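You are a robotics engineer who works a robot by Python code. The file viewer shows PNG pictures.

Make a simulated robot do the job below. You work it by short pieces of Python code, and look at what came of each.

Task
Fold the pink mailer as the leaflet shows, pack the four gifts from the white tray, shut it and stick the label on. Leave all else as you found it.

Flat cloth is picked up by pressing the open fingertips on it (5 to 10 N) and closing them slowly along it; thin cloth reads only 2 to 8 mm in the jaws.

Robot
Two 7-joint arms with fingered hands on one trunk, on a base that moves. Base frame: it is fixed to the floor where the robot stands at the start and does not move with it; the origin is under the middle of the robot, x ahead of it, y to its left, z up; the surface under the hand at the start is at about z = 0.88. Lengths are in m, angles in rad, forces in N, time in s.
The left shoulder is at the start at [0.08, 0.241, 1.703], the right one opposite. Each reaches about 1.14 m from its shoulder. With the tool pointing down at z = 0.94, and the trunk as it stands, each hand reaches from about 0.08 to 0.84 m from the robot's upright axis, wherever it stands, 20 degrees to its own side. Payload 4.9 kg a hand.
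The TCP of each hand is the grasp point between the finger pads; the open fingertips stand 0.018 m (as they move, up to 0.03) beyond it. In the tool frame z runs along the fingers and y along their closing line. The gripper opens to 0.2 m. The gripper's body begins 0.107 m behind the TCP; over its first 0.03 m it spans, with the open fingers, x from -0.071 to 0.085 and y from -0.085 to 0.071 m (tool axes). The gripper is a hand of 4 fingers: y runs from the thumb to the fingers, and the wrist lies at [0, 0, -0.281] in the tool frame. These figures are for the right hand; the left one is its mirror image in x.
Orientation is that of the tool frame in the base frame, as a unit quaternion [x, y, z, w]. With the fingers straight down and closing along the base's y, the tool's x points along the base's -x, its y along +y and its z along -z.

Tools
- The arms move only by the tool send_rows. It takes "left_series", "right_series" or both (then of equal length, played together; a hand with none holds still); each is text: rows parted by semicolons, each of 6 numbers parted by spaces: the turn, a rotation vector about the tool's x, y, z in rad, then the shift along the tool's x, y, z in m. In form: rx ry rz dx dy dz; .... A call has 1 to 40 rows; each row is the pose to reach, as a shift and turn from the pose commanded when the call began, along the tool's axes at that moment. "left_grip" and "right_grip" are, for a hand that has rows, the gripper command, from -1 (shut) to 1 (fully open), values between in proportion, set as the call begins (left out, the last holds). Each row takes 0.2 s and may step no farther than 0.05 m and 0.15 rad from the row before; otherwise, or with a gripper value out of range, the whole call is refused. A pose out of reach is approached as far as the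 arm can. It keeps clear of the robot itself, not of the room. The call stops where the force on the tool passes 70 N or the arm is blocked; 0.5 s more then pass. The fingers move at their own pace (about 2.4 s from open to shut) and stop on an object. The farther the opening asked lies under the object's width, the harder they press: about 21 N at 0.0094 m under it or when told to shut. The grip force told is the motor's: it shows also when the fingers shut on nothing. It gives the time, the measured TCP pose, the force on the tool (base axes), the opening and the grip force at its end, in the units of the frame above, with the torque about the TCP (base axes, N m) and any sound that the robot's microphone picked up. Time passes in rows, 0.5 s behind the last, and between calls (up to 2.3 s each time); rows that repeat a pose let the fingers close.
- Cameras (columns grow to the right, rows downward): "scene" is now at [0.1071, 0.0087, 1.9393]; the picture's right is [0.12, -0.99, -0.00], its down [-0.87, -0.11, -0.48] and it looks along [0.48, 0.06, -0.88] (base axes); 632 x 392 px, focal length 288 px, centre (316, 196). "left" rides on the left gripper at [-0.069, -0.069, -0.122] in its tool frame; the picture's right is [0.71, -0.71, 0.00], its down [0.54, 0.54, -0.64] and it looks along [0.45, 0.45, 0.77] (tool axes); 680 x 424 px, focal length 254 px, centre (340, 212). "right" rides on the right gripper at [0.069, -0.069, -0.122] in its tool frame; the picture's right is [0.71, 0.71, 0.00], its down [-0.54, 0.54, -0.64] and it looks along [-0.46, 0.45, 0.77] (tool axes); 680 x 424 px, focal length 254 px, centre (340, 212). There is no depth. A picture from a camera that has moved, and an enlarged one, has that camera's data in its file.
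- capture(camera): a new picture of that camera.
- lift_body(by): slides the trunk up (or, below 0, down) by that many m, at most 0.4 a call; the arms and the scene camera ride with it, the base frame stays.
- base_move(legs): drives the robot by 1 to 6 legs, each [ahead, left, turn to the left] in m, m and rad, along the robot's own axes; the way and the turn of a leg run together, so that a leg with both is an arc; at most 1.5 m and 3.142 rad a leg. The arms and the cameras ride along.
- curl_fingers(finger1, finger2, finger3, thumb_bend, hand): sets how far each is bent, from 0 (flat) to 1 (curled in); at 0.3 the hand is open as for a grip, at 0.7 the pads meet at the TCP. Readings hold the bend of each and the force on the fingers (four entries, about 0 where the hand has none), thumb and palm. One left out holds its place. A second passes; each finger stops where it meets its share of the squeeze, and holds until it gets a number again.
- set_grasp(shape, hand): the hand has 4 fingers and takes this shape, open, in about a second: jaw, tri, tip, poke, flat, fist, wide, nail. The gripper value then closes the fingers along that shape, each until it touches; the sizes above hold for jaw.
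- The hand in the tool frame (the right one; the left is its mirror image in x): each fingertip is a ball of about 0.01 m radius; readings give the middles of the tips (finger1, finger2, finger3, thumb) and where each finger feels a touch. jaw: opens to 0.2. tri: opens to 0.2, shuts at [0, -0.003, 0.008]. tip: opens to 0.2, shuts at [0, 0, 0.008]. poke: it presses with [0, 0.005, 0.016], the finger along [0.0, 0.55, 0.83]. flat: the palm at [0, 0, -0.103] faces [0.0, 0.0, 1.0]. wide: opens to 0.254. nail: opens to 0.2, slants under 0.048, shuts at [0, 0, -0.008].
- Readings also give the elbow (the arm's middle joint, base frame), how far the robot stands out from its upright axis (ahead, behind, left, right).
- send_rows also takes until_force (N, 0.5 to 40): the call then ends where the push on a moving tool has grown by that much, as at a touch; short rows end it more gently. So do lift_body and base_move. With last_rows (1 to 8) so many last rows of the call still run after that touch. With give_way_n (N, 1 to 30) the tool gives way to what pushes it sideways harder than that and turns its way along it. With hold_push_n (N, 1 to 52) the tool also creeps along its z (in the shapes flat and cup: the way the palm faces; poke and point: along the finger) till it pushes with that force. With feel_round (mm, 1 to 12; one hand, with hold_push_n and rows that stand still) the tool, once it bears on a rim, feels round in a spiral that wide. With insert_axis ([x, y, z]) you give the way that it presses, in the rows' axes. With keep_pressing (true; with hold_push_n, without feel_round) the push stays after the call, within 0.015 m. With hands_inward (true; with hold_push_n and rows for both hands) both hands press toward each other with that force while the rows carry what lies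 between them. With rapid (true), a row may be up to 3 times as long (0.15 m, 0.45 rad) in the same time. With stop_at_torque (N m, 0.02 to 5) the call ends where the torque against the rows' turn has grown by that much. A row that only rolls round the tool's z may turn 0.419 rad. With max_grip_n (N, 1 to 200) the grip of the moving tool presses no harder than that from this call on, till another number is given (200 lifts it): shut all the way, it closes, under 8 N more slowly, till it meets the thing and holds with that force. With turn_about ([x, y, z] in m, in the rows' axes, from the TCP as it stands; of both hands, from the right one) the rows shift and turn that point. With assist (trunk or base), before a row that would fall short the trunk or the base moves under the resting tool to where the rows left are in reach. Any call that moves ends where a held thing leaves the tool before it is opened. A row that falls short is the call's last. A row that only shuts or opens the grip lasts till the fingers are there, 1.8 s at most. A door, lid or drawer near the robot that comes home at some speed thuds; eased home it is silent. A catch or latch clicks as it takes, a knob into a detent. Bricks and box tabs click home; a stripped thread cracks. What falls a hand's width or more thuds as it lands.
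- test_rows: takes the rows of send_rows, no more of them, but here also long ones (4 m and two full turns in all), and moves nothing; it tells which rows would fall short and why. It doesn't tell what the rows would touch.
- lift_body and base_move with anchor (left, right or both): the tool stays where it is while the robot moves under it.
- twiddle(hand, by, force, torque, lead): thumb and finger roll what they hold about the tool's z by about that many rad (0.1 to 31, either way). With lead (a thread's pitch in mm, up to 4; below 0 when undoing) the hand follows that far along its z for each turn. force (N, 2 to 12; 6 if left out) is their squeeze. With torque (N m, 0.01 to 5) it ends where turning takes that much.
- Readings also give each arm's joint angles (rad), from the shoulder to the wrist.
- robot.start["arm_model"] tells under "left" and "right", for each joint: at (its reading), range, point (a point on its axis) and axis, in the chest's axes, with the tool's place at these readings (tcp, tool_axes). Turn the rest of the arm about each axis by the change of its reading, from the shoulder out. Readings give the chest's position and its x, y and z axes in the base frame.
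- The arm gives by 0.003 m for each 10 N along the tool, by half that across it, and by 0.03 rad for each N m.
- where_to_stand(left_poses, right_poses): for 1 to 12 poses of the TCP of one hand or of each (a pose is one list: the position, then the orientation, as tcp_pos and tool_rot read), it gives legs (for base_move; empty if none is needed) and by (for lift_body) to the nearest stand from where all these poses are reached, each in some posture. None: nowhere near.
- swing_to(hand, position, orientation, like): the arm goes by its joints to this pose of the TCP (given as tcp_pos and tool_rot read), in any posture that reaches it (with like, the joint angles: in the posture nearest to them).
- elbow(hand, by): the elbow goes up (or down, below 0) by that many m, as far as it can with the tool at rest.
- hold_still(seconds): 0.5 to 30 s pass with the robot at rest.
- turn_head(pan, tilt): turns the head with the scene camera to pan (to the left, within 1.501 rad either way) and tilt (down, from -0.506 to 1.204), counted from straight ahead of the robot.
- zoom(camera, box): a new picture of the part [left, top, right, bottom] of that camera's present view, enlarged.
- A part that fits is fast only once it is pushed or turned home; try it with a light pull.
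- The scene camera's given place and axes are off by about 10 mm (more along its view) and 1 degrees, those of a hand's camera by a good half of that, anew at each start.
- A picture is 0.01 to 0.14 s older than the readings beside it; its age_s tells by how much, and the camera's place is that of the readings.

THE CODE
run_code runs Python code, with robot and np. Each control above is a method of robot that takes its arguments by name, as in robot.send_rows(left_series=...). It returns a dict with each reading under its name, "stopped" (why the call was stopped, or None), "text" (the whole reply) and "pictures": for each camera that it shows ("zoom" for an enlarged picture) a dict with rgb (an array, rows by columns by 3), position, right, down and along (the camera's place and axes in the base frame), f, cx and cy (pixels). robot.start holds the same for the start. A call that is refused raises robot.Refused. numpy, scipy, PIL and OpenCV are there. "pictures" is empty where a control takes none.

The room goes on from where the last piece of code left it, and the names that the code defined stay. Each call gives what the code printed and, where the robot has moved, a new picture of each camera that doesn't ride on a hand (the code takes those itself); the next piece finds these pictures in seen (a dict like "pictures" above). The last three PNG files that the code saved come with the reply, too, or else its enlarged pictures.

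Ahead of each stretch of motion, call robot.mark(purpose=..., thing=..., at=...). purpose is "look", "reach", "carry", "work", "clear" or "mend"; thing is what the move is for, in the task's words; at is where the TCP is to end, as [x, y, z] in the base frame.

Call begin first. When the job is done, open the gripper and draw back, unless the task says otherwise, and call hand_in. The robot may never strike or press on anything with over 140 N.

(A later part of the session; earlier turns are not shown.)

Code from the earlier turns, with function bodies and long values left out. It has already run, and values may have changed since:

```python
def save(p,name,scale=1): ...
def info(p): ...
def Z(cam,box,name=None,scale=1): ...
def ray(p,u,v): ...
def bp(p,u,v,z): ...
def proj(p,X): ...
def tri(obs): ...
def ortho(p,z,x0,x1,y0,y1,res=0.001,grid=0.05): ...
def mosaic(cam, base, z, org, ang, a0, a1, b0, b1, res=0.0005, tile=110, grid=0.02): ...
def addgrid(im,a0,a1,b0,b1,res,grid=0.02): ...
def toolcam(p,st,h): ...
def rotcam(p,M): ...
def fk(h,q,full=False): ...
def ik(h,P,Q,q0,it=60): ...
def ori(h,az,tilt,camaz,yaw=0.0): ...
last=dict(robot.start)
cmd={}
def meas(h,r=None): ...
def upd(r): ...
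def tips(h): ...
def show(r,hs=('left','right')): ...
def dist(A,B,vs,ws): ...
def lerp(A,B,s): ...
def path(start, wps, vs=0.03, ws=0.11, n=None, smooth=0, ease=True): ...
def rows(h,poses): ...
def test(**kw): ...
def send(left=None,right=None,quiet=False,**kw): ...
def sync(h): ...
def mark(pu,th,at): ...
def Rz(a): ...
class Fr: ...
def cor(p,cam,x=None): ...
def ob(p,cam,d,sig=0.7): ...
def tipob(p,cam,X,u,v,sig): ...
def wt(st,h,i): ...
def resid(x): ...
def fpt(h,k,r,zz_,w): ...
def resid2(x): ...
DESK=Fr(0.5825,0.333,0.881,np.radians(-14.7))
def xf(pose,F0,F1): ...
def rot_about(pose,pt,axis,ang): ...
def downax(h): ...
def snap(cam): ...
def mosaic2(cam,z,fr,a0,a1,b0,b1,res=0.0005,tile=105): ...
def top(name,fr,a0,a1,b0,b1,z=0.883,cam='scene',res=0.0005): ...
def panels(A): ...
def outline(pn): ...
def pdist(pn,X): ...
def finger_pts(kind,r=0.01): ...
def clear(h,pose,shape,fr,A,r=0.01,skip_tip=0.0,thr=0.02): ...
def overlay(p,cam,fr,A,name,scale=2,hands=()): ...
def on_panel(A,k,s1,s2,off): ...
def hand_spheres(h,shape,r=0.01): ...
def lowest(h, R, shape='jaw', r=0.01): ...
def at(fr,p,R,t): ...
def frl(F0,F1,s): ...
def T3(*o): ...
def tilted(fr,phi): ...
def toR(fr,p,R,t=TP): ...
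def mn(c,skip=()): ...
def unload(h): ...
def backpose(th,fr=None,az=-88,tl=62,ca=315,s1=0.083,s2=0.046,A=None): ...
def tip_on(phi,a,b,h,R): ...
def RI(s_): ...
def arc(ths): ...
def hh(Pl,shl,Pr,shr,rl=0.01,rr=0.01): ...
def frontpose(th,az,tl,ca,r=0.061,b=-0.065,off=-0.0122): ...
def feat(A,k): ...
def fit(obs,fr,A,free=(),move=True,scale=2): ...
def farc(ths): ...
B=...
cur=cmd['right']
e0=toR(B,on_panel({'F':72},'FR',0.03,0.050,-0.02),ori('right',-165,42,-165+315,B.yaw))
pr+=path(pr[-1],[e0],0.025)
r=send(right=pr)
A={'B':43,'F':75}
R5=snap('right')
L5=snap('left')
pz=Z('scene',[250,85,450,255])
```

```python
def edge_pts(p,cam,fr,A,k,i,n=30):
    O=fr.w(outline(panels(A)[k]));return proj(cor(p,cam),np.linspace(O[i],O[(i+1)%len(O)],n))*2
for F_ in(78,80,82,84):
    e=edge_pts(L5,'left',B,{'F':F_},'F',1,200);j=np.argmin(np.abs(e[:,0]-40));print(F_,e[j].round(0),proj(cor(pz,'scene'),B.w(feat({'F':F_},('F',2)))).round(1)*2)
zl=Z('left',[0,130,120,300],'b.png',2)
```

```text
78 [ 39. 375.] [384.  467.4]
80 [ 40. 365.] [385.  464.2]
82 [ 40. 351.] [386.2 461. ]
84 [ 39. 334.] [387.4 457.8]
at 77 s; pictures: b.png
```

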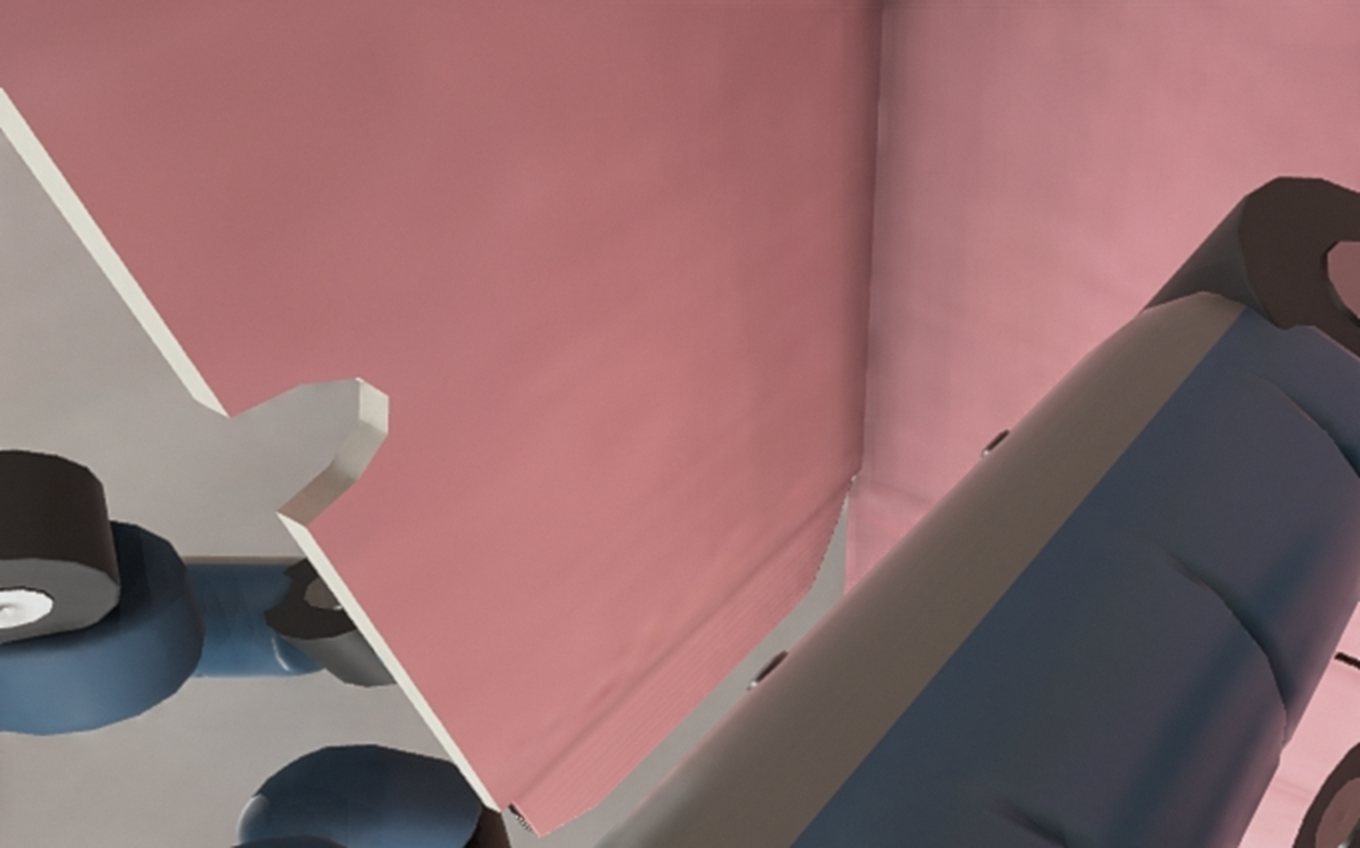

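```python
RLo=ori('left',175,57,85,B.yaw);tlo=lowest('left',RLo);print(tlo)
HLo=at(B,(-0.014,-0.02,0.0105),RLo,tlo)
print([(th,mn(clear('left',HLo,'jaw',B,{'B':th},thr=.05),('base','desk','F'))) for th in(130,135,140)],[(F_,clear('left',HLo,'jaw',B,{'F':F_}).get('F')) for F_ in(0,5,10,20)])
print([(l_,mn(clear('left',HLo,'jaw',B,{'B':144,'lid':l_},thr=.05),('base','desk','F'))) for l_ in(-5,-10,-15,-20)])
def bp2(th,az,tl,ca,s1=0.085,s2=0.040):
    A={'B':th};return toR(B,on_panel(A,'DR',s2,s1,-0.0125),ori('right',az,tl,az+ca,B.yaw))
for th in(40,55,70,90,110,130):
    res=[]
    for az in range(-110,-64,10):
      for tl in(50,58,66,74):
        for ca in (300,315,330):
            P=bp2(th,az,tl,ca);wv=P[0]-P[1][:,2]*0.281
            d=np.linalg.norm(wv-np.array([-0.059,-0.21,1.603]))
            if d<0.85:res.append((mn(clear('right',P,'poke',B,{'B':th},skip_tip=0.025,thr=0.05)),az,tl,ca,round(d,2)))
    res.sort(reverse=True);print(th,res[:7])
for th,l_ in((133,0),(144,-17)):
    res=[];A={'B':th,'lid':l_}
    for az in range(-80,-29,10):
      for tl in(25,35,45,55):
        for ca in (300,315,330):
            P=toR(B,on_panel(A,'B',0.066,-0.10,-0.012),ori('right',az,tl,az+ca,B.yaw));d=np.linalg.norm(P[0]-P[1][:,2]*0.281-np.array([-0.059,-0.21,1.603]))
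            if d<0.85:res.append((mn(clear('right',P,'poke',B,A,skip_tip=0.025,thr=0.05)),az,tl,ca,round(d,2)))
    res.sort(reverse=True);print('wall',th,res[:9])
```

```text
[-0.005  0.005  0.008]
[(130, 22), (135, 9), (140, -11)] [(0, 5), (5, 5), (10, 4), (20, 2)]
[(-5, -14), (-10, -1), (-15, 4), (-20, 9)]
40 [(-2, -110, 66, 330, np.float64(0.84)), (-4, -110, 66, 315, np.float64(0.84)), (-5, -100, 50, 330, np.float64(0.85)), (-5, -110, 58, 330, np.float64(0.83)), (-7, -110, 66, 300, np.float64(0.84)), (-8, -100, 50, 315, np.float64(0.85)), (-8, -110, 58, 315, np.float64(0.83))]
55 [(1, -100, 66, 330, np.float64(0.84)), (0, -90, 50, 330, np.float64(0.84)), (-1, -110, 74, 330, np.float64(0.82)), (-2, -100, 58, 330, np.float64(0.82)), (-3, -90, 50, 315, np.float64(0.84)), (-3, -100, 66, 315, np.float64(0.84)), (-4, -100, 50, 330, np.float64(0.81))]
70 [(2, -80, 50, 330, np.float64(0.83)), (2, -90, 58, 330, np.float64(0.81)), (2, -90, 50, 330, np.float64(0.8)), (1, -90, 66, 330, np.float64(0.83)), (1, -100, 74, 330, np.float64(0.82)), (0, -100, 66, 330, np.float64(0.8)), (-1, -80, 50, 315, np.float64(0.83))]
90 [(6, -70, 58, 315, np.float64(0.83)), (5, -70, 58, 330, np.float64(0.83)), (5, -80, 74, 315, np.float64(0.84)), (5, -80, 66, 315, np.float64(0.82)), (5, -80, 58, 315, np.float64(0.8)), (5, -80, 50, 315, np.float64(0.77)), (4, -70, 50, 330, np.float64(0.81))]
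110 [(11, -70, 74, 330, np.float64(0.84)), (11, -70, 66, 330, np.float64(0.81)), (9, -70, 58, 330, np.float64(0.78)), (8, -70, 66, 315, np.float64(0.81)), (8, -80, 66, 330, np.float64(0.77)), (7, -70, 74, 315, np.float64(0.84)), (7, -70, 50, 330, np.float64(0.76))]
130 [(12, -70, 58, 330, np.float64(0.76)), (11, -70, 50, 330, np.float64(0.73)), (9, -70, 66, 330, np.float64(0.78)), (8, -70, 58, 315, np.float64(0.76)), (8, -70, 50, 300, np.float64(0.73)), (7, -70, 50, 315, np.float64(0.73)), (6, -70, 74, 330, np.float64(0.81))]
wall 133 [(16, -40, 35, 330, np.float64(0.85)), (15, -30, 25, 315, np.float64(0.83)), (14, -40, 25, 330, np.float64(0.81)), (13, -30, 25, 330, np.float64(0.83)), (10, -30, 25, 300, np.float64(0.83)), (8, -40, 35, 315, np.float64(0.85)), (6, -40, 35, 300, np.float64(0.85)), (6, -40, 25, 315, np.float64(0.81)), (6, -50, 35, 330, np.float64(0.83))]
wall 144 [(16, -40, 35, 330, np.float64(0.84)), (13, -30, 25, 315, np.float64(0.82)), (10, -40, 25, 330, np.float64(0.81)), (8, -30, 25, 330, np.float64(0.82)), (7, -30, 25, 300, np.float64(0.82)), (6, -40, 35, 315, np.float64(0.84)), (4, -40, 35, 300, np.float64(0.84)), (4, -40, 25, 315, np.float64(0.81)), (4, -50, 35, 330, np.float64(0.82))]
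at 77 s; pictures: none, as the robot has not moved
```

```python
cmd['left']=unload('left');sync('right')
RMid=ori('left',150,12,85,B.yaw);tb=np.mean(last['left_fingertips'],0)
Hm=at(B,(-0.008,-0.02,0.024),RMid,tb)
A={'B':43,'F':81}
pl=path(cmd['left'],[(cmd['left'][0]+[0,0,0.02],cmd['left'][1]),Hm],0.015,0.08,smooth=1)
P40=bp2(38,-85,66,322)
wait=(P40[0]+DESK.R@np.array([-0.07,-0.075,0.004]),P40[1])
w0=toR(DESK,(-0.085,-0.53,0.085),ori('right',-145,45,-145+317,DESK.yaw));w1=toR(DESK,(0.03,-0.55,0.115),ori('right',-112,56,-112+320,DESK.yaw))
pr=path(cmd['right'],[w0,w1,wait],0.028,0.1,smooth=2)
pl=path(cmd['left'],[(cmd['left'][0]+[0,0,0.02],cmd['left'][1]),Hm],0.015,0.08,n=len(pr),smooth=1)
print([mn(clear('right',P,'poke',B,A)) for P in pr],[mn(clear('left',P,'jaw',B,A)) for P in pl],[hh(a_,'jaw',b_,'poke') for a_,b_ in zip(pl,pr)])
t=test(left=pl,right=pr);assert 'every row is in reach' in t['text']
mark('reach','pink mailer',wait[0])
r=send(left=pl,right=pr)
mark('reach','pink mailer',wait[0]+[0.068,-0.018,0])
r=upd(robot.base_move(legs=[[0.068,-0.018,0.0]],anchor='left'));sync('left');sync('right');show(r);print(r['robot x, y, heading'],B.l(tips('left')).round(4),DESK.l(tips('right')[3]))
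R5=snap('right');overlay(R5,'right',B,A,'b.png');L5=snap('left');overlay(L5,'left',B,A,'a.png')
pz=Z('scene',[240,95,450,270]);overlay(pz,'scene',B,A,'c.png')
```

```text
[18, 30, 30, 30, 30, 30, 30, 30, 30, 30, 30, 30, 30, 30, 30, 30, 30, 30] [-5, 3, 9, 10, 11, 11, 11, 11, 11, 11, 11, 11, 11, 11, 11, 11, 11, 11] [183, 202, 220, 230, 229, 222, 215, 209, 204, 201, 194, 186, 180, 178, 174, 173, 177, 183]
right hand would fall short: row 18 (row 18: the arm is stretched; short by 0.013 m and 0.035 rad; the last pose is in reach with the trunk moved by -0.05 m; with assist the robot looks for a place from which the rows are in reach)
left fingertips at the last pose, as now bent (base frame): [[0.52, 0.026, 0.899], [0.518, 0.013, 0.9], [0.53, 0.009, 0.903], [0.532, 0.022, 0.903]]
right fingertips at the last pose, as now bent (base frame): [[0.602, -0.242, 0.99], [0.634, -0.229, 1.024], [0.671, -0.245, 0.998], [0.64, -0.201, 0.975]]
Traceback (most recent call last):
  File "code53", line 13, in <module>
    t=test(left=pl,right=pr);assert 'every row is in reach' in t['text']
                                    ^^^^^^^^^^^^^^^^^^^^^^^^^^^^^^^^^^^^
AssertionError
at 77 s; pictures: scene
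```

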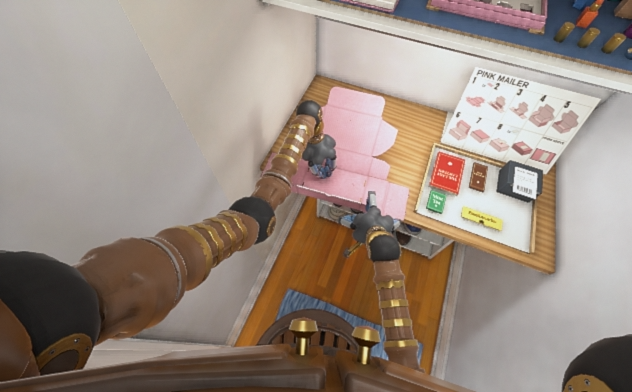

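```python
wait=(P40[0]+DESK.R@np.array([-0.11,-0.075,0.004]),P40[1])
pr=path(cmd['right'],[w0,w1,wait],0.028,0.1,smooth=2)
pl=path(cmd['left'],[(cmd['left'][0]+[0,0,0.02],cmd['left'][1]),Hm],0.015,0.08,n=len(pr),smooth=1)
print([mn(clear('right',P,'poke',B,A)) for P in pr])
t=test(left=pl,right=pr);assert 'every row is in reach' in t['text']
mark('reach','pink mailer',wait[0])
r=send(left=pl,right=pr)
mark('reach','pink mailer',wait[0]+[0.106,-0.028,0])
r=upd(robot.base_move(legs=[[0.106,-0.028,0.0]],anchor='left'));sync('left');sync('right');show(r);print(r['robot x, y, heading'],B.l(tips('left')).round(4),DESK.l(tips('right')[3]))
R5=snap('right');overlay(R5,'right',B,A,'b.png');L5=snap('left');overlay(L5,'left',B,A,'a.png')
pz=Z('scene',[240,105,450,280]);overlay(pz,'scene',B,A,'c.png')
```

```text
[19, 30, 30, 30, 30, 30, 30, 30, 30, 30, 30, 30, 30, 30, 30, 30, 30]
every row is in reach
left fingertips at the last pose, as now bent (base frame): [[0.52, 0.026, 0.899], [0.518, 0.013, 0.9], [0.53, 0.009, 0.903], [0.532, 0.022, 0.903]]
right fingertips at the last pose, as now bent (base frame): [[0.564, -0.232, 0.99], [0.596, -0.219, 1.025], [0.632, -0.235, 0.998], [0.602, -0.191, 0.975]]
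t 81.9 stopped: None
  | left joints allow a turn about the tool's z of: [0.873, -5.411]
  | right joints allow a turn about the tool's z of: [5.411, -0.698]
  left tcp [0.5249, 0.019, 0.9105] F [-0.4, -0.8, -0.5] M [0.02, -0.04, -0.02] w 0.0 ff [0.0, 0.0, 0.1, 0.1, 0.1, 0.0] q [-0.304, 0.278, -0.113, 1.401, 0.091, -1.487, -2.192] elb [0.0962, 0.2236, 1.1841] dcmd [-4.8  1.3 -4.5]
  right tcp [0.602, -0.1963, 0.9774] F [0.6, 0.7, 0.2] M [0.02, 0.0, -0.01] w 0.0 ff [0.0, 0.0, 0.0, 0.0, 0.1, 0.0] q [0.175, 0.695, 0.618, 0.569, 0.599, -1.787, -2.22] elb [0.2494, -0.2841, 1.283] dcmd [ 1.2  4.4 -2.4]
t 84.7 stopped: None
  left tcp [0.5254, 0.0187, 0.9102] F [-0.2, -0.1, -0.1] M [-0.01, 0.0, 0.02] w 0.0 ff [0.0, 0.1, 0.0, 0.0, 0.0, 0.1] q [-0.297, 0.031, -0.129, 1.712, 0.061, -1.55, -2.178] elb [0.1024, 0.2262, 1.1593] dcmd [0. 0. 0.]
  right tcp [0.7087, -0.2253, 0.978] F [-0.3, -0.7, 0.3] M [0.01, -0.03, -0.03] w 0.0 ff [0.0, 0.0, 0.1, 0.1, 0.1, 0.0] q [0.178, 0.698, 0.616, 0.562, 0.597, -1.785, -2.224] elb [0.3576, -0.3123, 1.2815] dcmd [0. 0. 0.]
[-0.0298, 0.0056, 0.004] [[-0.0194 -0.0122  0.0181]
 [-0.0188 -0.0259  0.0177]
 [-0.0049 -0.0281  0.0209]
 [-0.0058 -0.0143  0.0201]] [ 0.26225758 -0.50168942  0.09409217]
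at 85 s; pictures: scene, b.png, a.png, c.png
```

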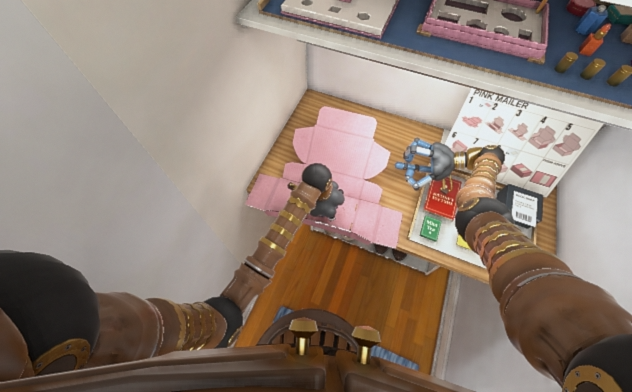

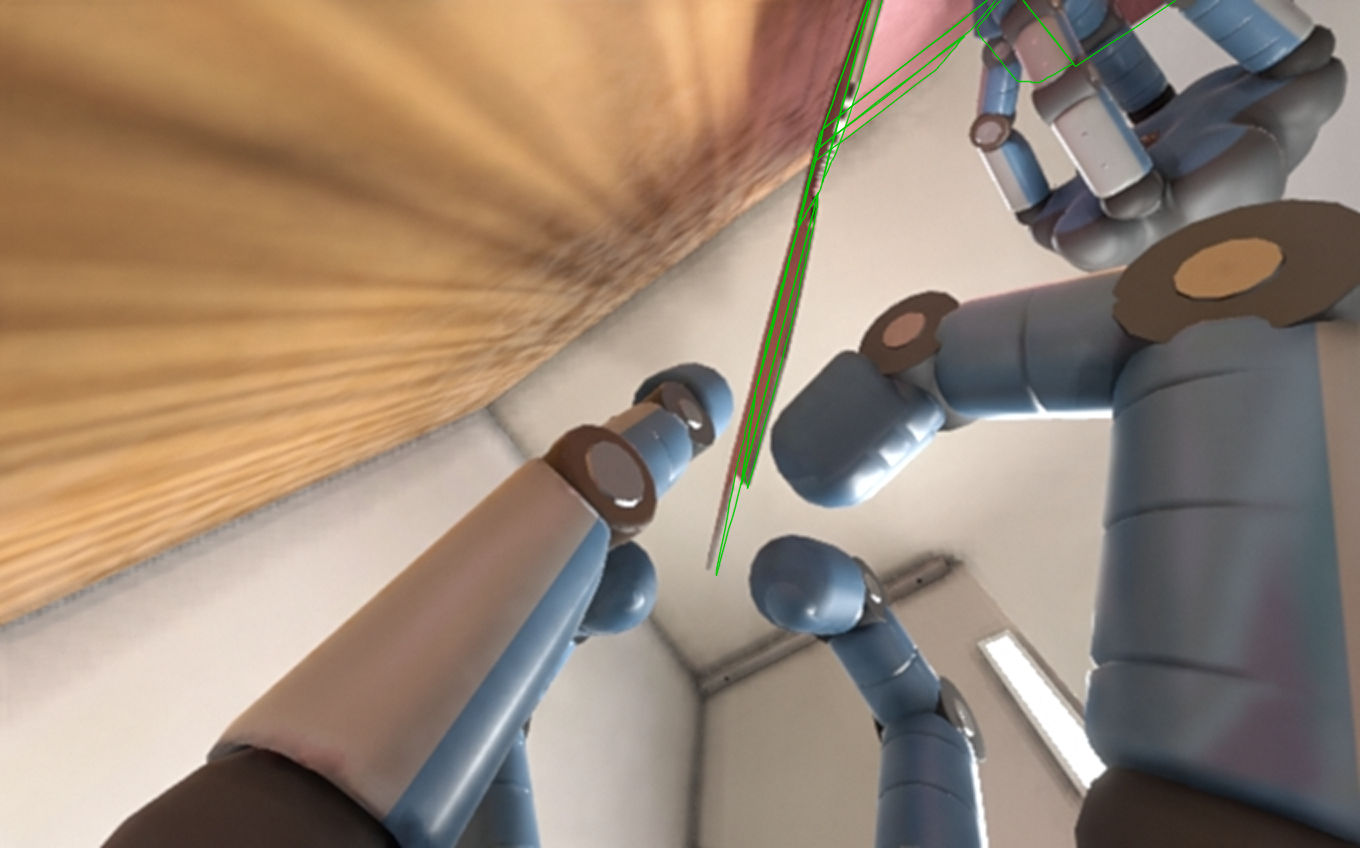

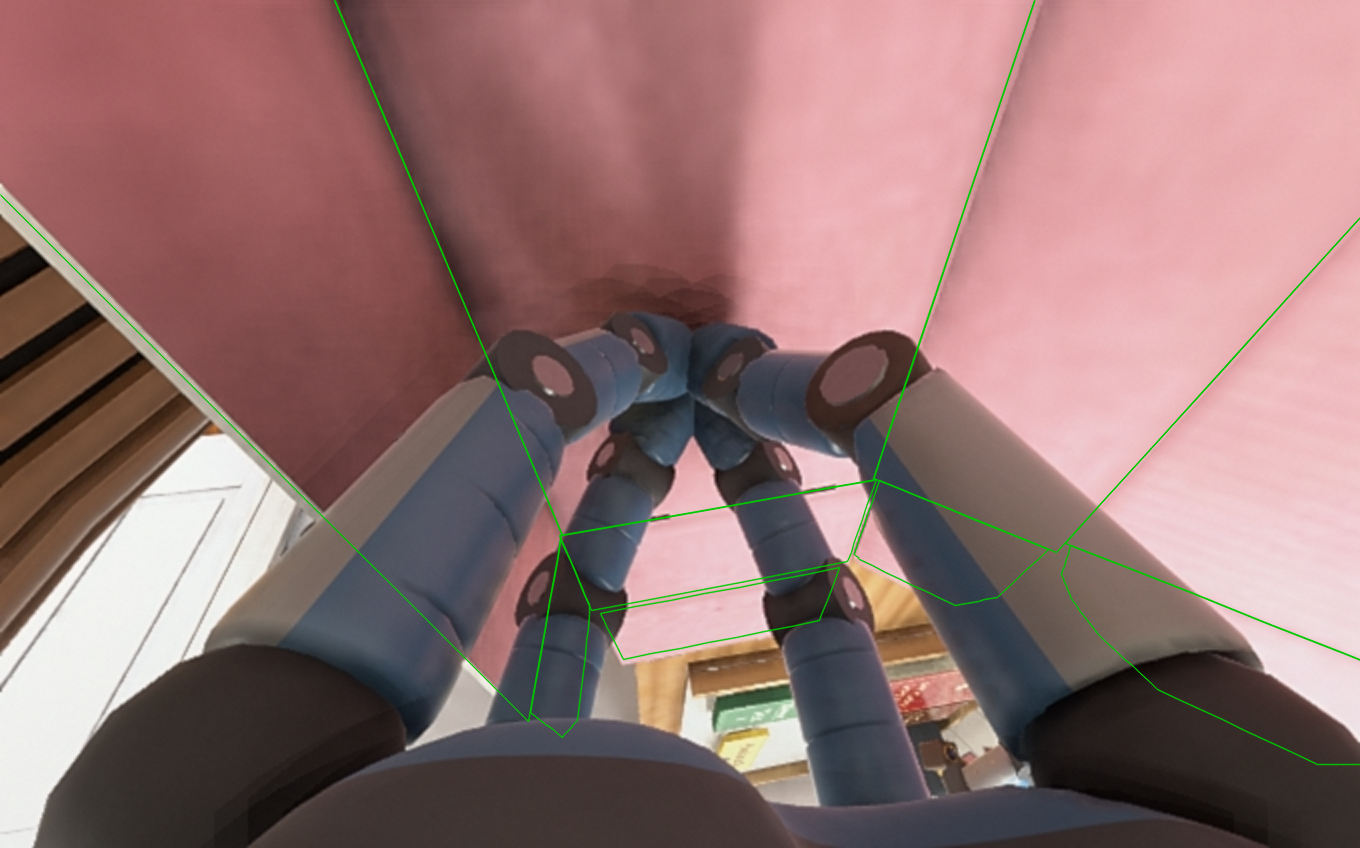

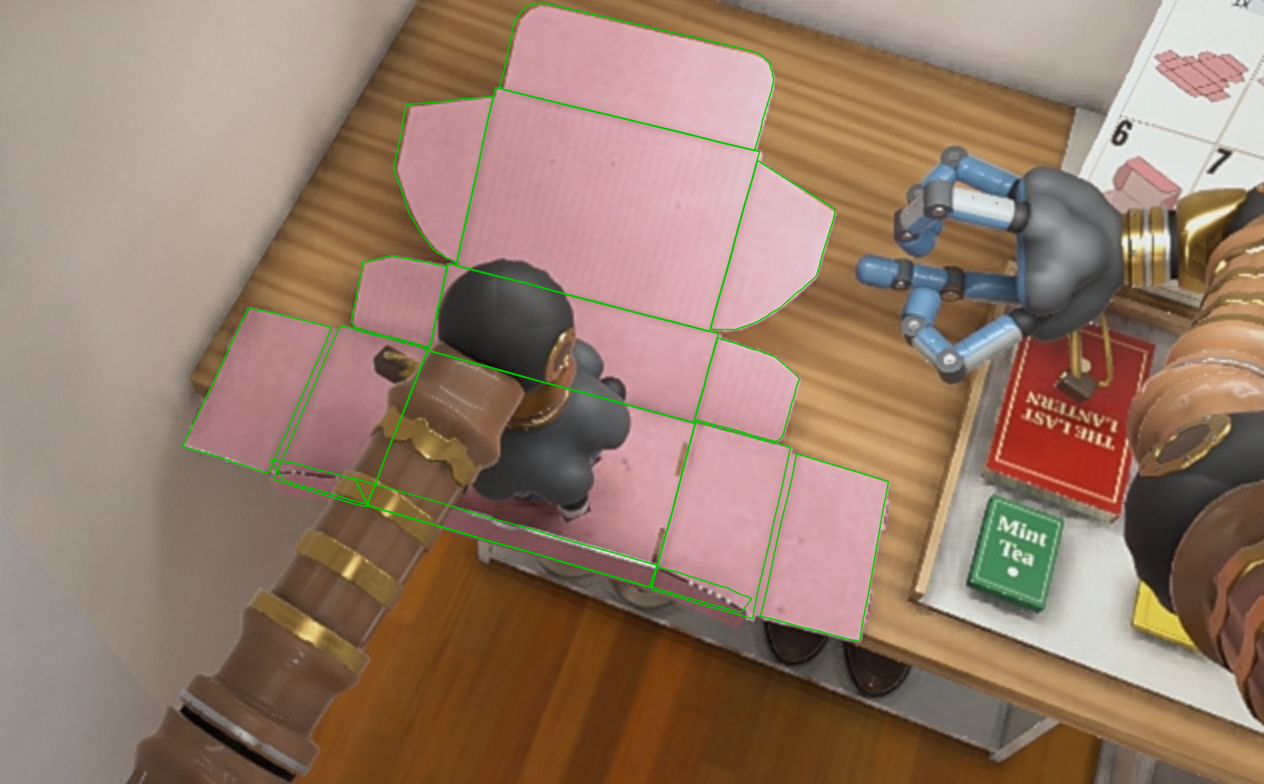

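```python
RMid=cmd['left'][1];tlo=(np.array(last['left_fingertips'][0])+np.array(last['left_fingertips'][1]))/2;print(tlo)
Hd=at(B,(-0.013,-0.02,0.0105),RMid,tlo)
def barc(ths):
    return [bp2(th,np.interp(th,[38,70,130],[-85,-80,-66]),np.interp(th,[38,90,133],[66,62,52]),np.interp(th,[38,70],[322,328])) for th in ths]
P40=barc([38])[0]
print([clear('right',P,'poke',B,{'B':t_},skip_tip=.025,thr=0.008) for P,t_ in zip(barc([38,43,60,80,100,120,133]),[43,43,60,80,100,120,133])])
pin=path(cmd['right'],[P40],0.02)
mark('reach','pink mailer',P40[0])
r=send(left=path(cmd['left'],[Hd],n=3),right=pin)
tl_path=[at(B,(-0.013,-0.02,0.0105),lerp(Hd,(Hd[0],RLo),s_)[1],tlo) for s_ in(0,0,0.07,0.2,0.34,0.48,0.62,0.76,0.89,0.97,1,1)]
t=test(left=tl_path);assert 'every row is in reach' in t['text']
mark('work','pink mailer',tl_path[-1][0])
r=send(left=tl_path,hold_push_n=32,insert_axis=downax('left'),keep_pressing=True)
print(B.l(tips('left')).round(4))
A={'B':43,'F':25}
R5=snap('right');overlay(R5,'right',B,A,'b.png');L5=snap('left');overlay(L5,'left',B,A,'a.png')
pz=Z('scene',[240,105,450,280]);overlay(pz,'scene',B,A,'c.png')
```

```text
[-0.0049   0.00515  0.00875]
[{'DR': -3}, {'DR': 6}, {'DR': 2}, {'DR': -1}, {}, {}, {}]
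t 86.1 stopped: None
  | left joints allow a turn about the tool's z of: [0.698, -5.061]
  | right joints allow a turn about the tool's z of: [5.411, -0.873]
  left tcp [0.5311, 0.0171, 0.9053] F [-3.2, 2.8, 7.5] M [0.0, 0.12, -0.04] w 0.0 ff [0.0, 0.0, 0.0, 0.0, 0.1, 0.0] q [-0.297, 0.047, -0.129, 1.682, 0.065, -1.541, -2.18] elb [0.1076, 0.2234, 1.1586] dcmd [-0.2  0.3  2.5]
  right tcp [0.725, -0.1564, 0.9769] F [0.9, -0.1, 0.4] M [0.02, 0.02, -0.03] w 0.0 ff [0.0, 0.0, 0.1, 0.0, 0.1, 0.0] q [0.052, 0.672, 0.635, 0.611, 0.653, -1.714, -2.166] elb [0.3542, -0.2757, 1.2749] dcmd [-1.3 -0.3  1.1]
every row is in reach
left fingertips at the last pose, as now bent (base frame): [[0.526, 0.023, 0.892], [0.524, 0.011, 0.893], [0.53, 0.008, 0.905], [0.532, 0.021, 0.904]]
t 88.6 stopped: None
  | left joints allow a turn about the tool's z of: [2.094, -1.047]
  left tcp [0.5205, 0.0165, 0.9034] F [-11.7, 1.4, 33.4] M [0.59, 0.57, 0.26] w 0.0 ff [12.4, 0.0, 0.0, 0.1, 0.1, 4.2] q [-0.239, -0.337, -0.246, 1.73, -0.524, -0.471, -1.833] elb [-0.0603, 0.2622, 1.1694] dcmd [0. 0. 0.]
[[-0.0137 -0.0152  0.0117]
 [-0.0137 -0.0287  0.0114]
 [-0.0066 -0.0299  0.0236]
 [-0.0059 -0.015   0.022 ]]
at 89 s; pictures: scene, b.png, a.png, c.png
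```

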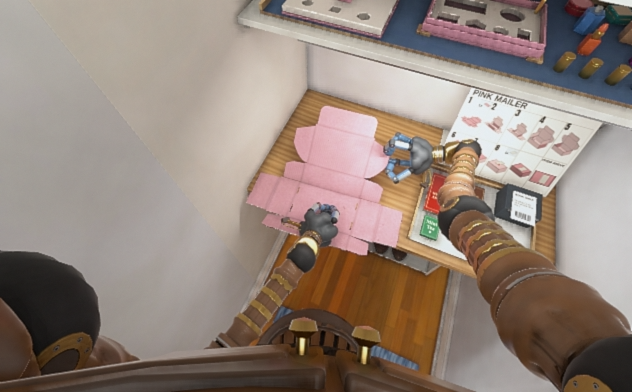

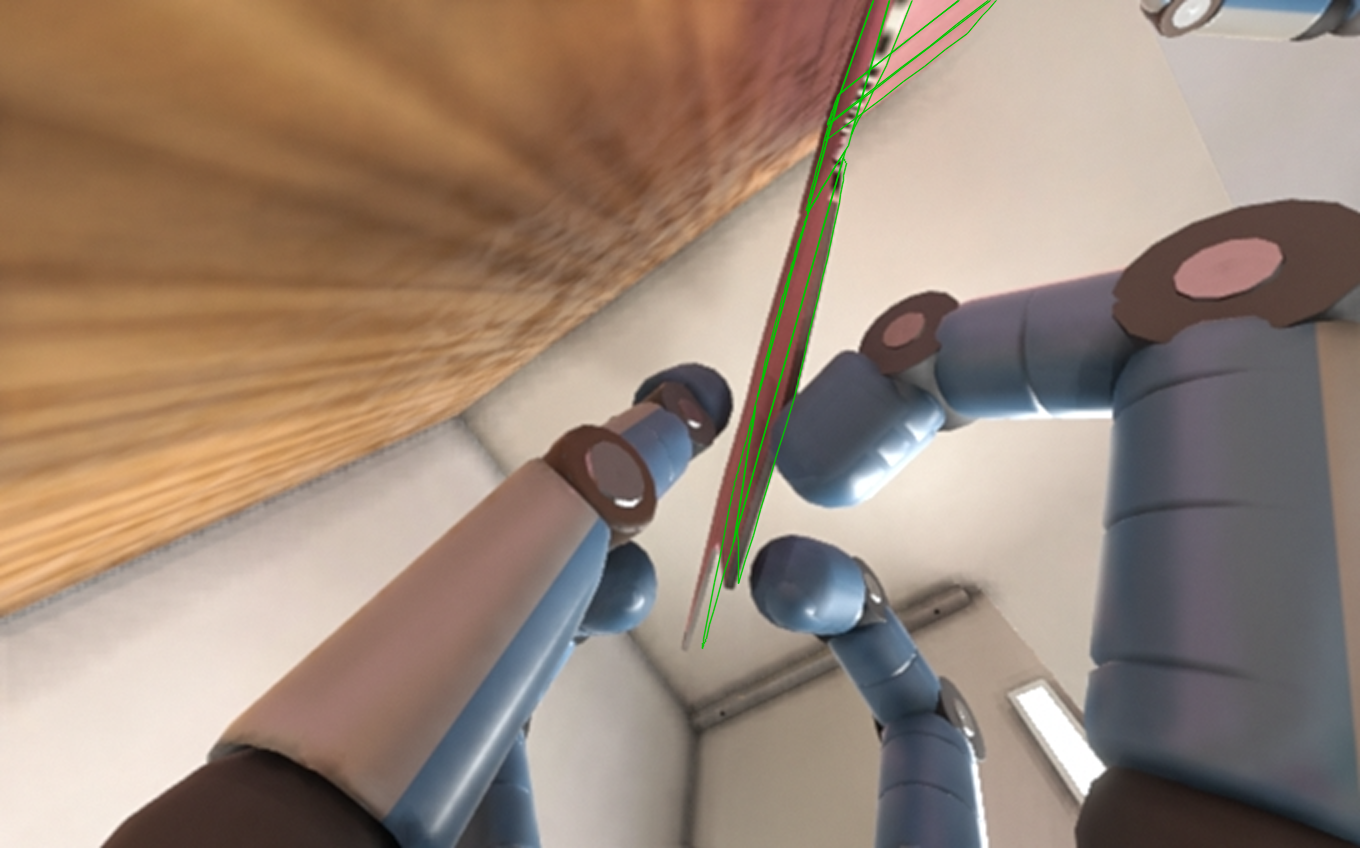

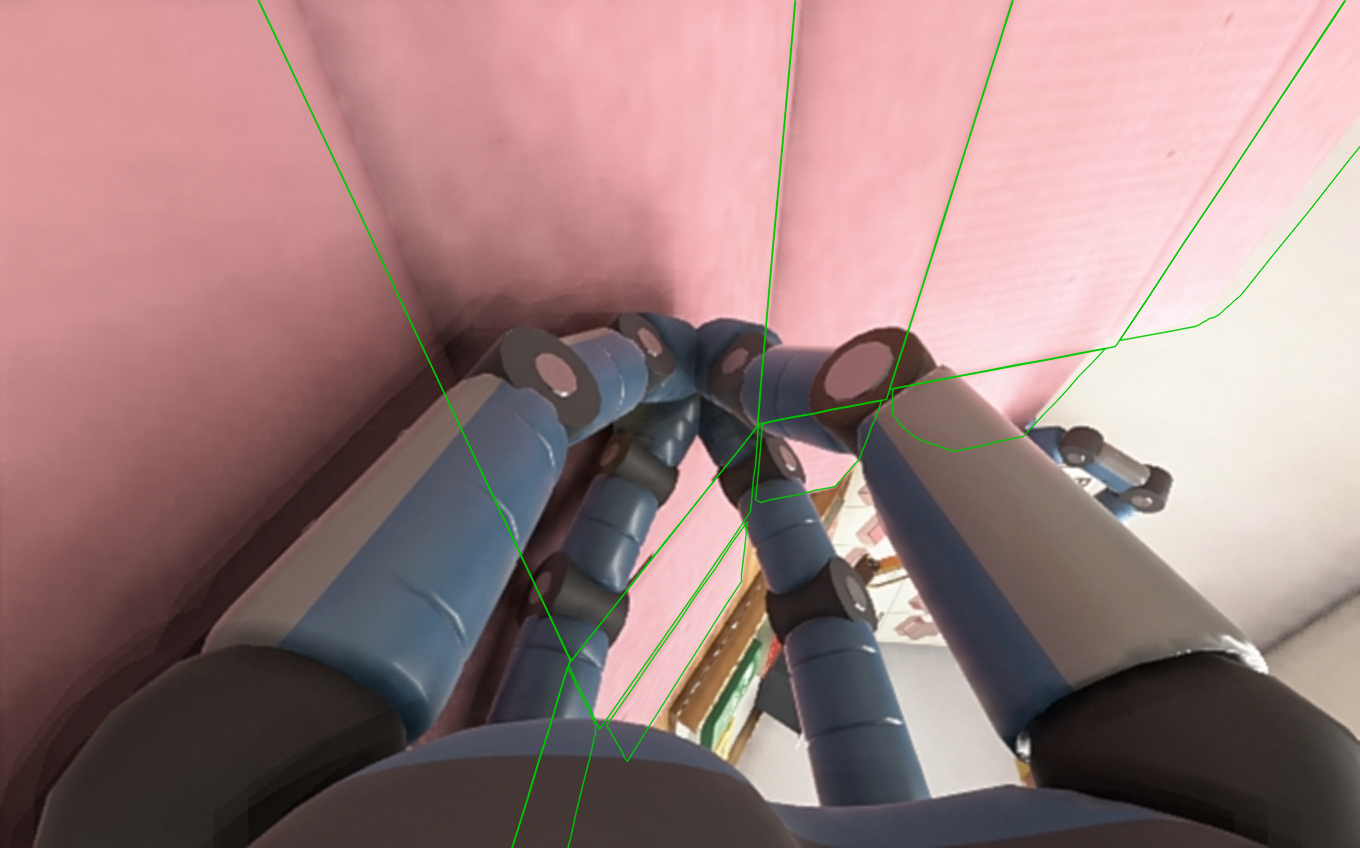

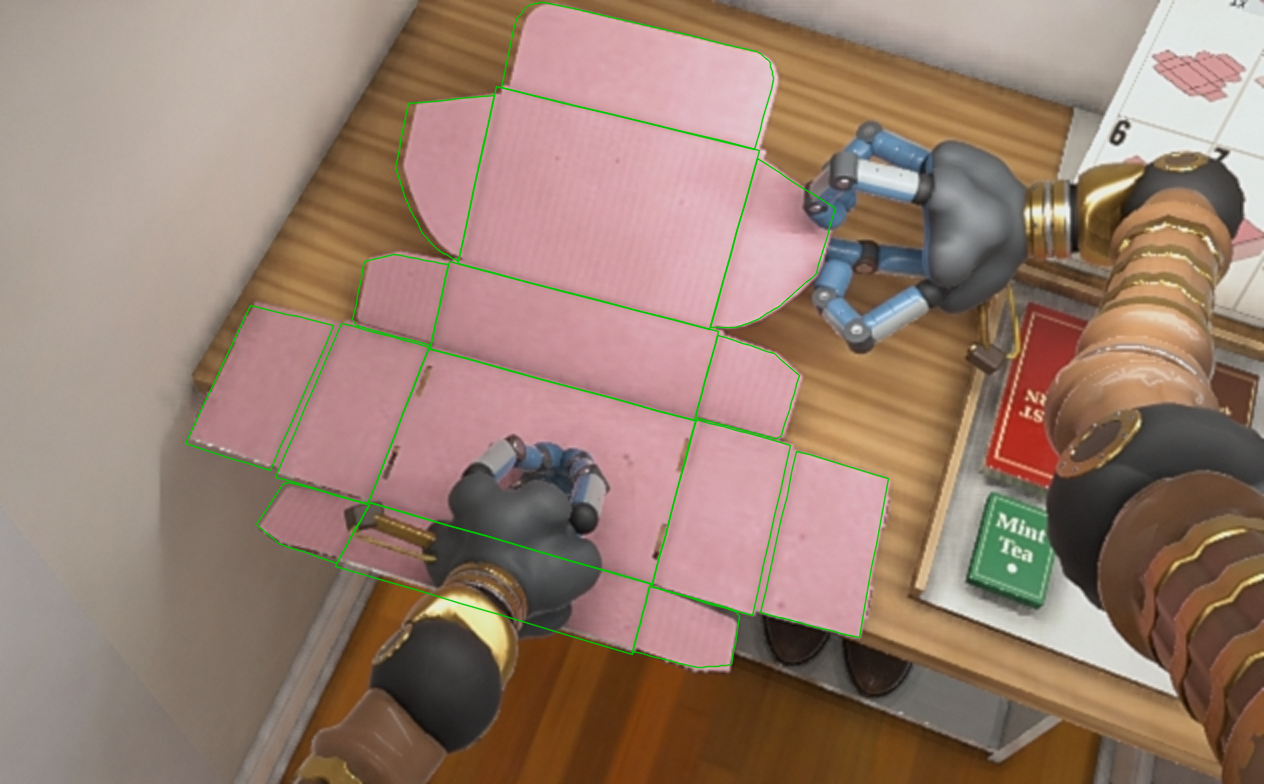

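```python
print([l for l in r['text'].split('\n') if 'touch' in l])
sync('right')
pr=barc([43,51,61,71,81,91,101,111,120,127,133,137])
t=test(right=pr);assert 'every row is in reach' in t['text']
mark('work','pink mailer',pr[-1][0])
r=send(right=pr);print(r['left_force'],r['left_moment'],r['left_finger forces'],[l for l in r['text'].split('\n') if 'touch' in l])
A={'B':131,'lid':4,'DR':10,'F':25}
R5=snap('right');overlay(R5,'right',B,A,'b.png');L5=snap('left');overlay(L5,'left',B,A,'a.png')
pz=Z('scene',[240,105,450,280]);overlay(pz,'scene',B,A,'c.png')
```

```text
['left_touch: [[-0.0324, 0.005, -0.0041], -, -, -]']
every row is in reach
right fingertips at the last pose, as now bent (base frame): [[0.461, -0.155, 1.021], [0.48, -0.124, 1.053], [0.524, -0.13, 1.034], [0.484, -0.107, 0.999]]
t 92.3 stopped: None
  | right joints allow a turn about the tool's z of: [4.887, -1.047]
  right tcp [0.4864, -0.1121, 1.0039] F [0.6, -0.6, 0.8] M [-0.03, -0.01, 0.02] w 0.0 ff [0.0, 0.1, 0.0, 0.1, 0.9, 0.0] q [0.159, 0.093, 0.03, 1.614, 0.897, -1.993, -1.965] elb [0.1327, -0.2502, 1.1611] dcmd [ 2.1  1.4 -3.4]
[-11.0, 2.8, 32.0] [0.56, 0.5, 0.32] [12.2, 0.1, 0.0, 0.0, 0.0, 3.6] ['left_touch: [[-0.0331, 0.0052, -0.0046], -, -, -]', 'right_touch: [-, -, -, [0.0061, -0.0014, 0.0191]]']
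at 92 s; pictures: scene, b.png, a.png, c.png
```

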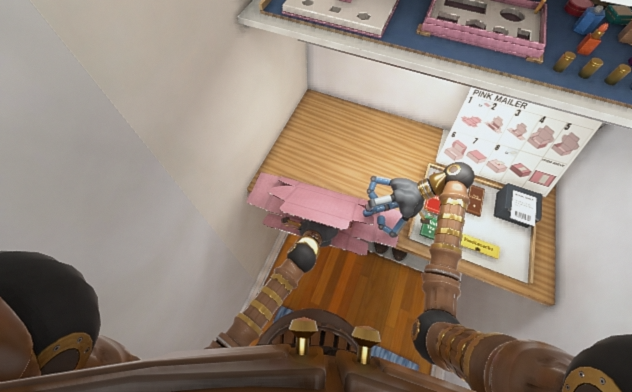

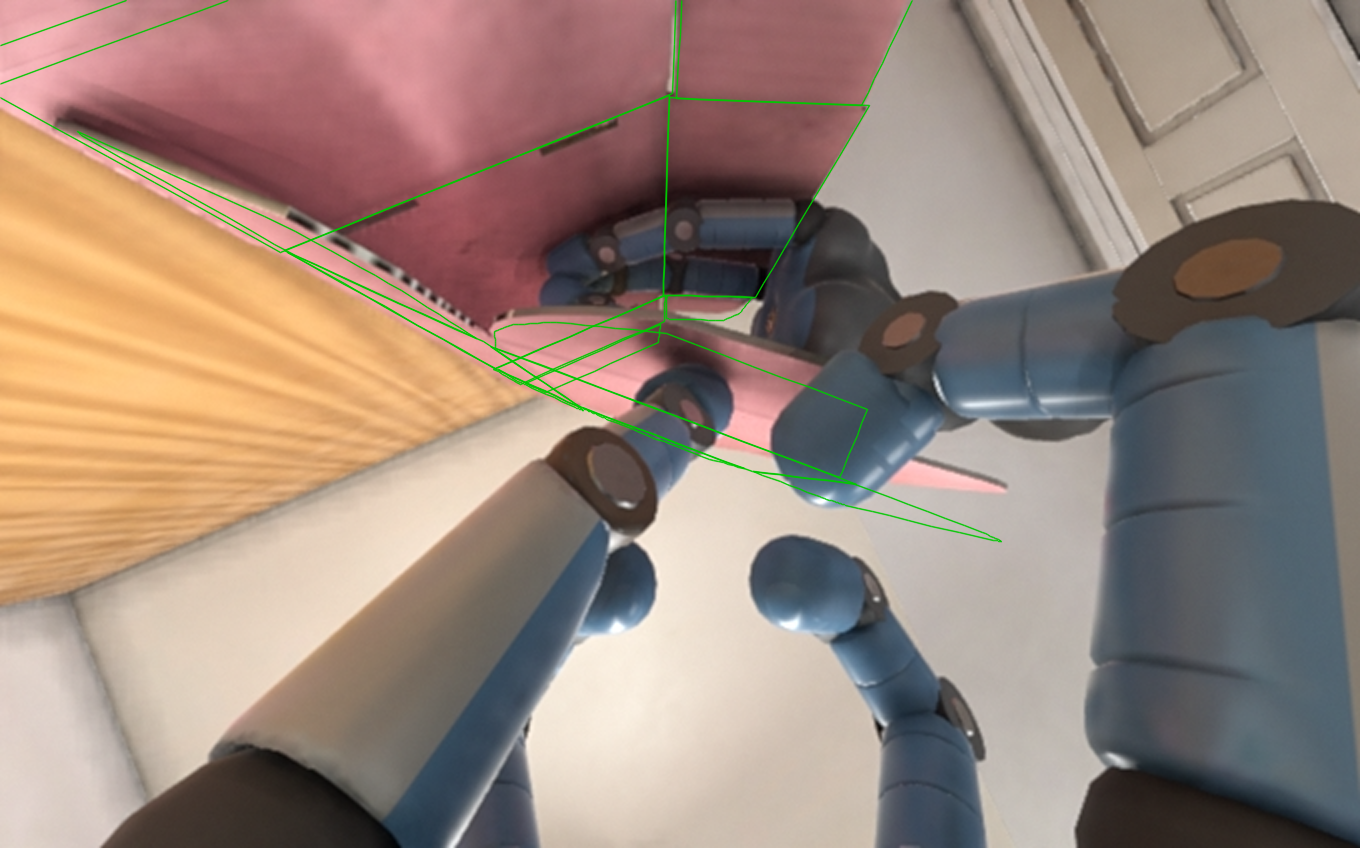

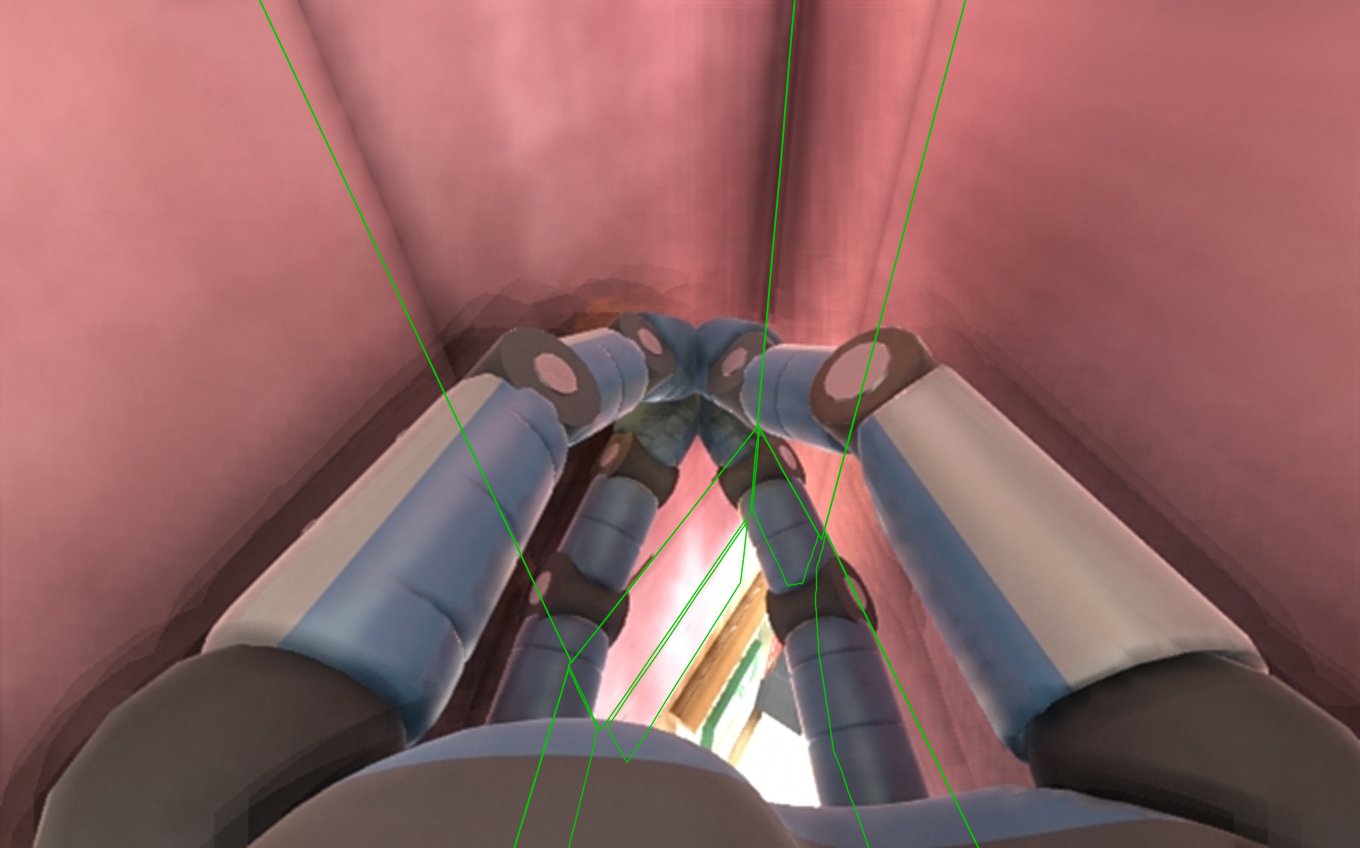

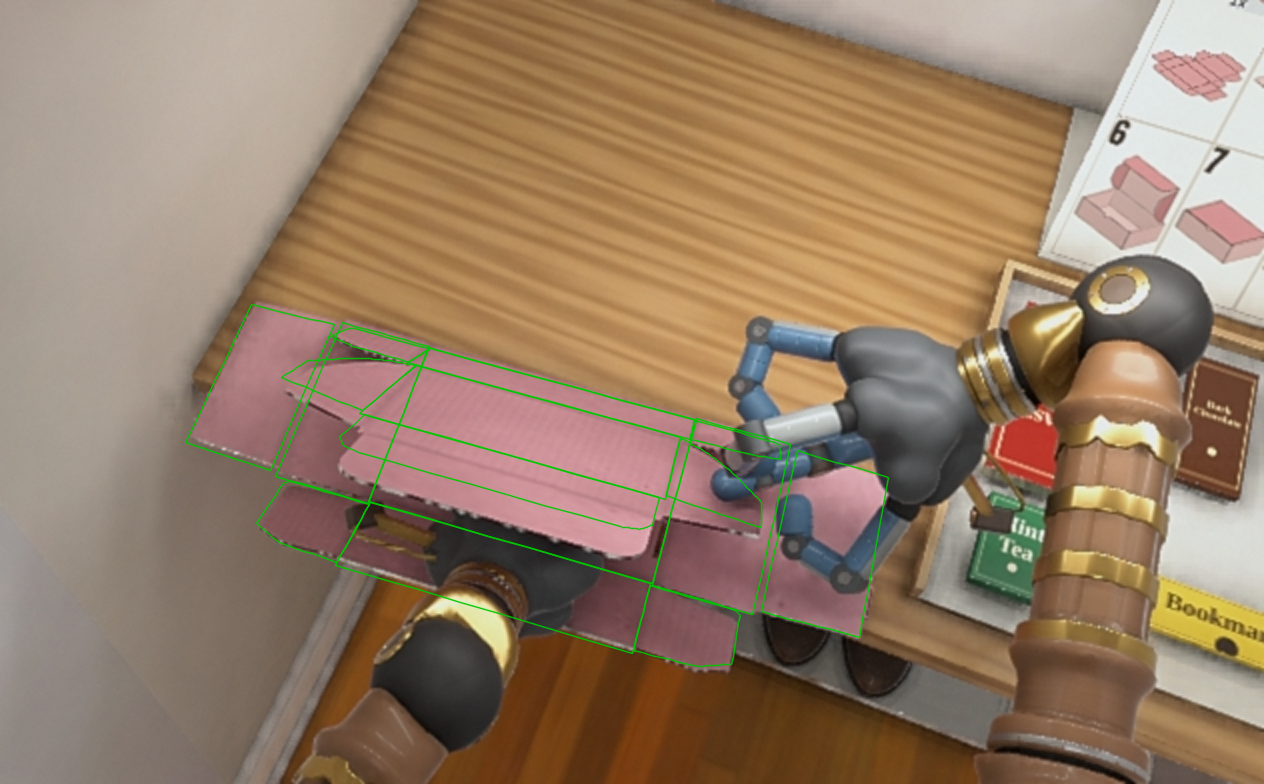

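```python
def wallp(th,r_,b_,az,tl,ca=328):
    return toR(B,on_panel({'B':th},'B',r_,b_,-0.0125),ori('right',az,tl,az+ca,B.yaw))
for az,tl in((-42,33),(-46,30),(-42,25),(-50,25)):
    pr=path(cmd['right'],[wallp(137,0.125,-0.122,(az-66)/2,(tl+52)/2),wallp(137,0.066,-0.10,az,tl)],0.02,0.08)
    fin=[wallp(th,0.066,-0.10,az,tl) for th in(140,143,146,149,152)]
    print(az,tl,[mn(clear('right',P,'poke',B,{'B':135,'lid':2},skip_tip=.025)) for P in pr],clear('right',fin[2],'poke',B,{'B':145,'lid':-8},skip_tip=.025))
    t=test(right=pr+fin)
    if 'every row is in reach' in t['text']:break
else:raise SystemExit
mark('work','pink mailer',fin[2][0])
r=send(right=pr)
r=send(right=fin,until_force=7)
print(r['left_force'],r['left_finger forces'],B.l(tips('right')[3]).round(4))
A={'B':144,'lid':-6,'F':25}
R5=snap('right');overlay(R5,'right',B,A,'b.png');L5=snap('left');overlay(L5,'left',B,A,'a.png')
pz=Z('scene',[240,105,450,280]);overlay(pz,'scene',B,A,'c.png')
```

```text
-42 33 [11, 6, 2, -1, -1, 5, 10, 14] {'DR': 15}
every row is in reach
right fingertips at the last pose, as now bent (base frame): [[0.543, -0.113, 0.955], [0.542, -0.07, 0.977], [0.588, -0.062, 0.964], [0.55, -0.067, 0.92]]
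t 94.5 stopped: None
  | right joints allow a turn about the tool's z of: [6.109, -0.698]
  right tcp [0.5698, -0.0719, 0.94] F [3.7, -0.5, 6.0] M [0.03, 0.03, -0.01] w 0.0 ff [0.0, 0.0, 0.0, 0.0, 6.7, 0.1] q [0.049, 0.372, -0.173, 1.246, 0.569, -1.895, -2.262] elb [0.2495, -0.2385, 1.2012] dcmd [ 5.7  1.6 -2.6]
t 95.5 stopped: stopped in row 3 (right hand): the force on the tool changed by as much as was asked; the commanded pose now lies on the row's line, as far along as the tool got
  | right joints allow a turn about the tool's z of: [6.109, -0.698]
  | stopped in row 3 (right hand): the force on the tool changed by as much as was asked; the commanded pose now lies on the row's line, as far along as the tool got
  right tcp [0.5677, -0.0724, 0.9418] F [2.6, 0.3, 5.0] M [0.02, -0.01, -0.01] w 0.0 ff [0.1, 0.0, 0.1, 0.1, 5.1, 0.1] q [0.049, 0.368, -0.173, 1.255, 0.569, -1.897, -2.258] elb [0.2524, -0.2379, 1.1971] dcmd [0. 0. 0.]
[-12.4, 1.1, 32.2] [12.9, 0.0, 0.1, 0.0, 0.0, 3.2] [ 0.042  -0.0986  0.0506]
at 96 s; pictures: scene, b.png, a.png, c.png
```

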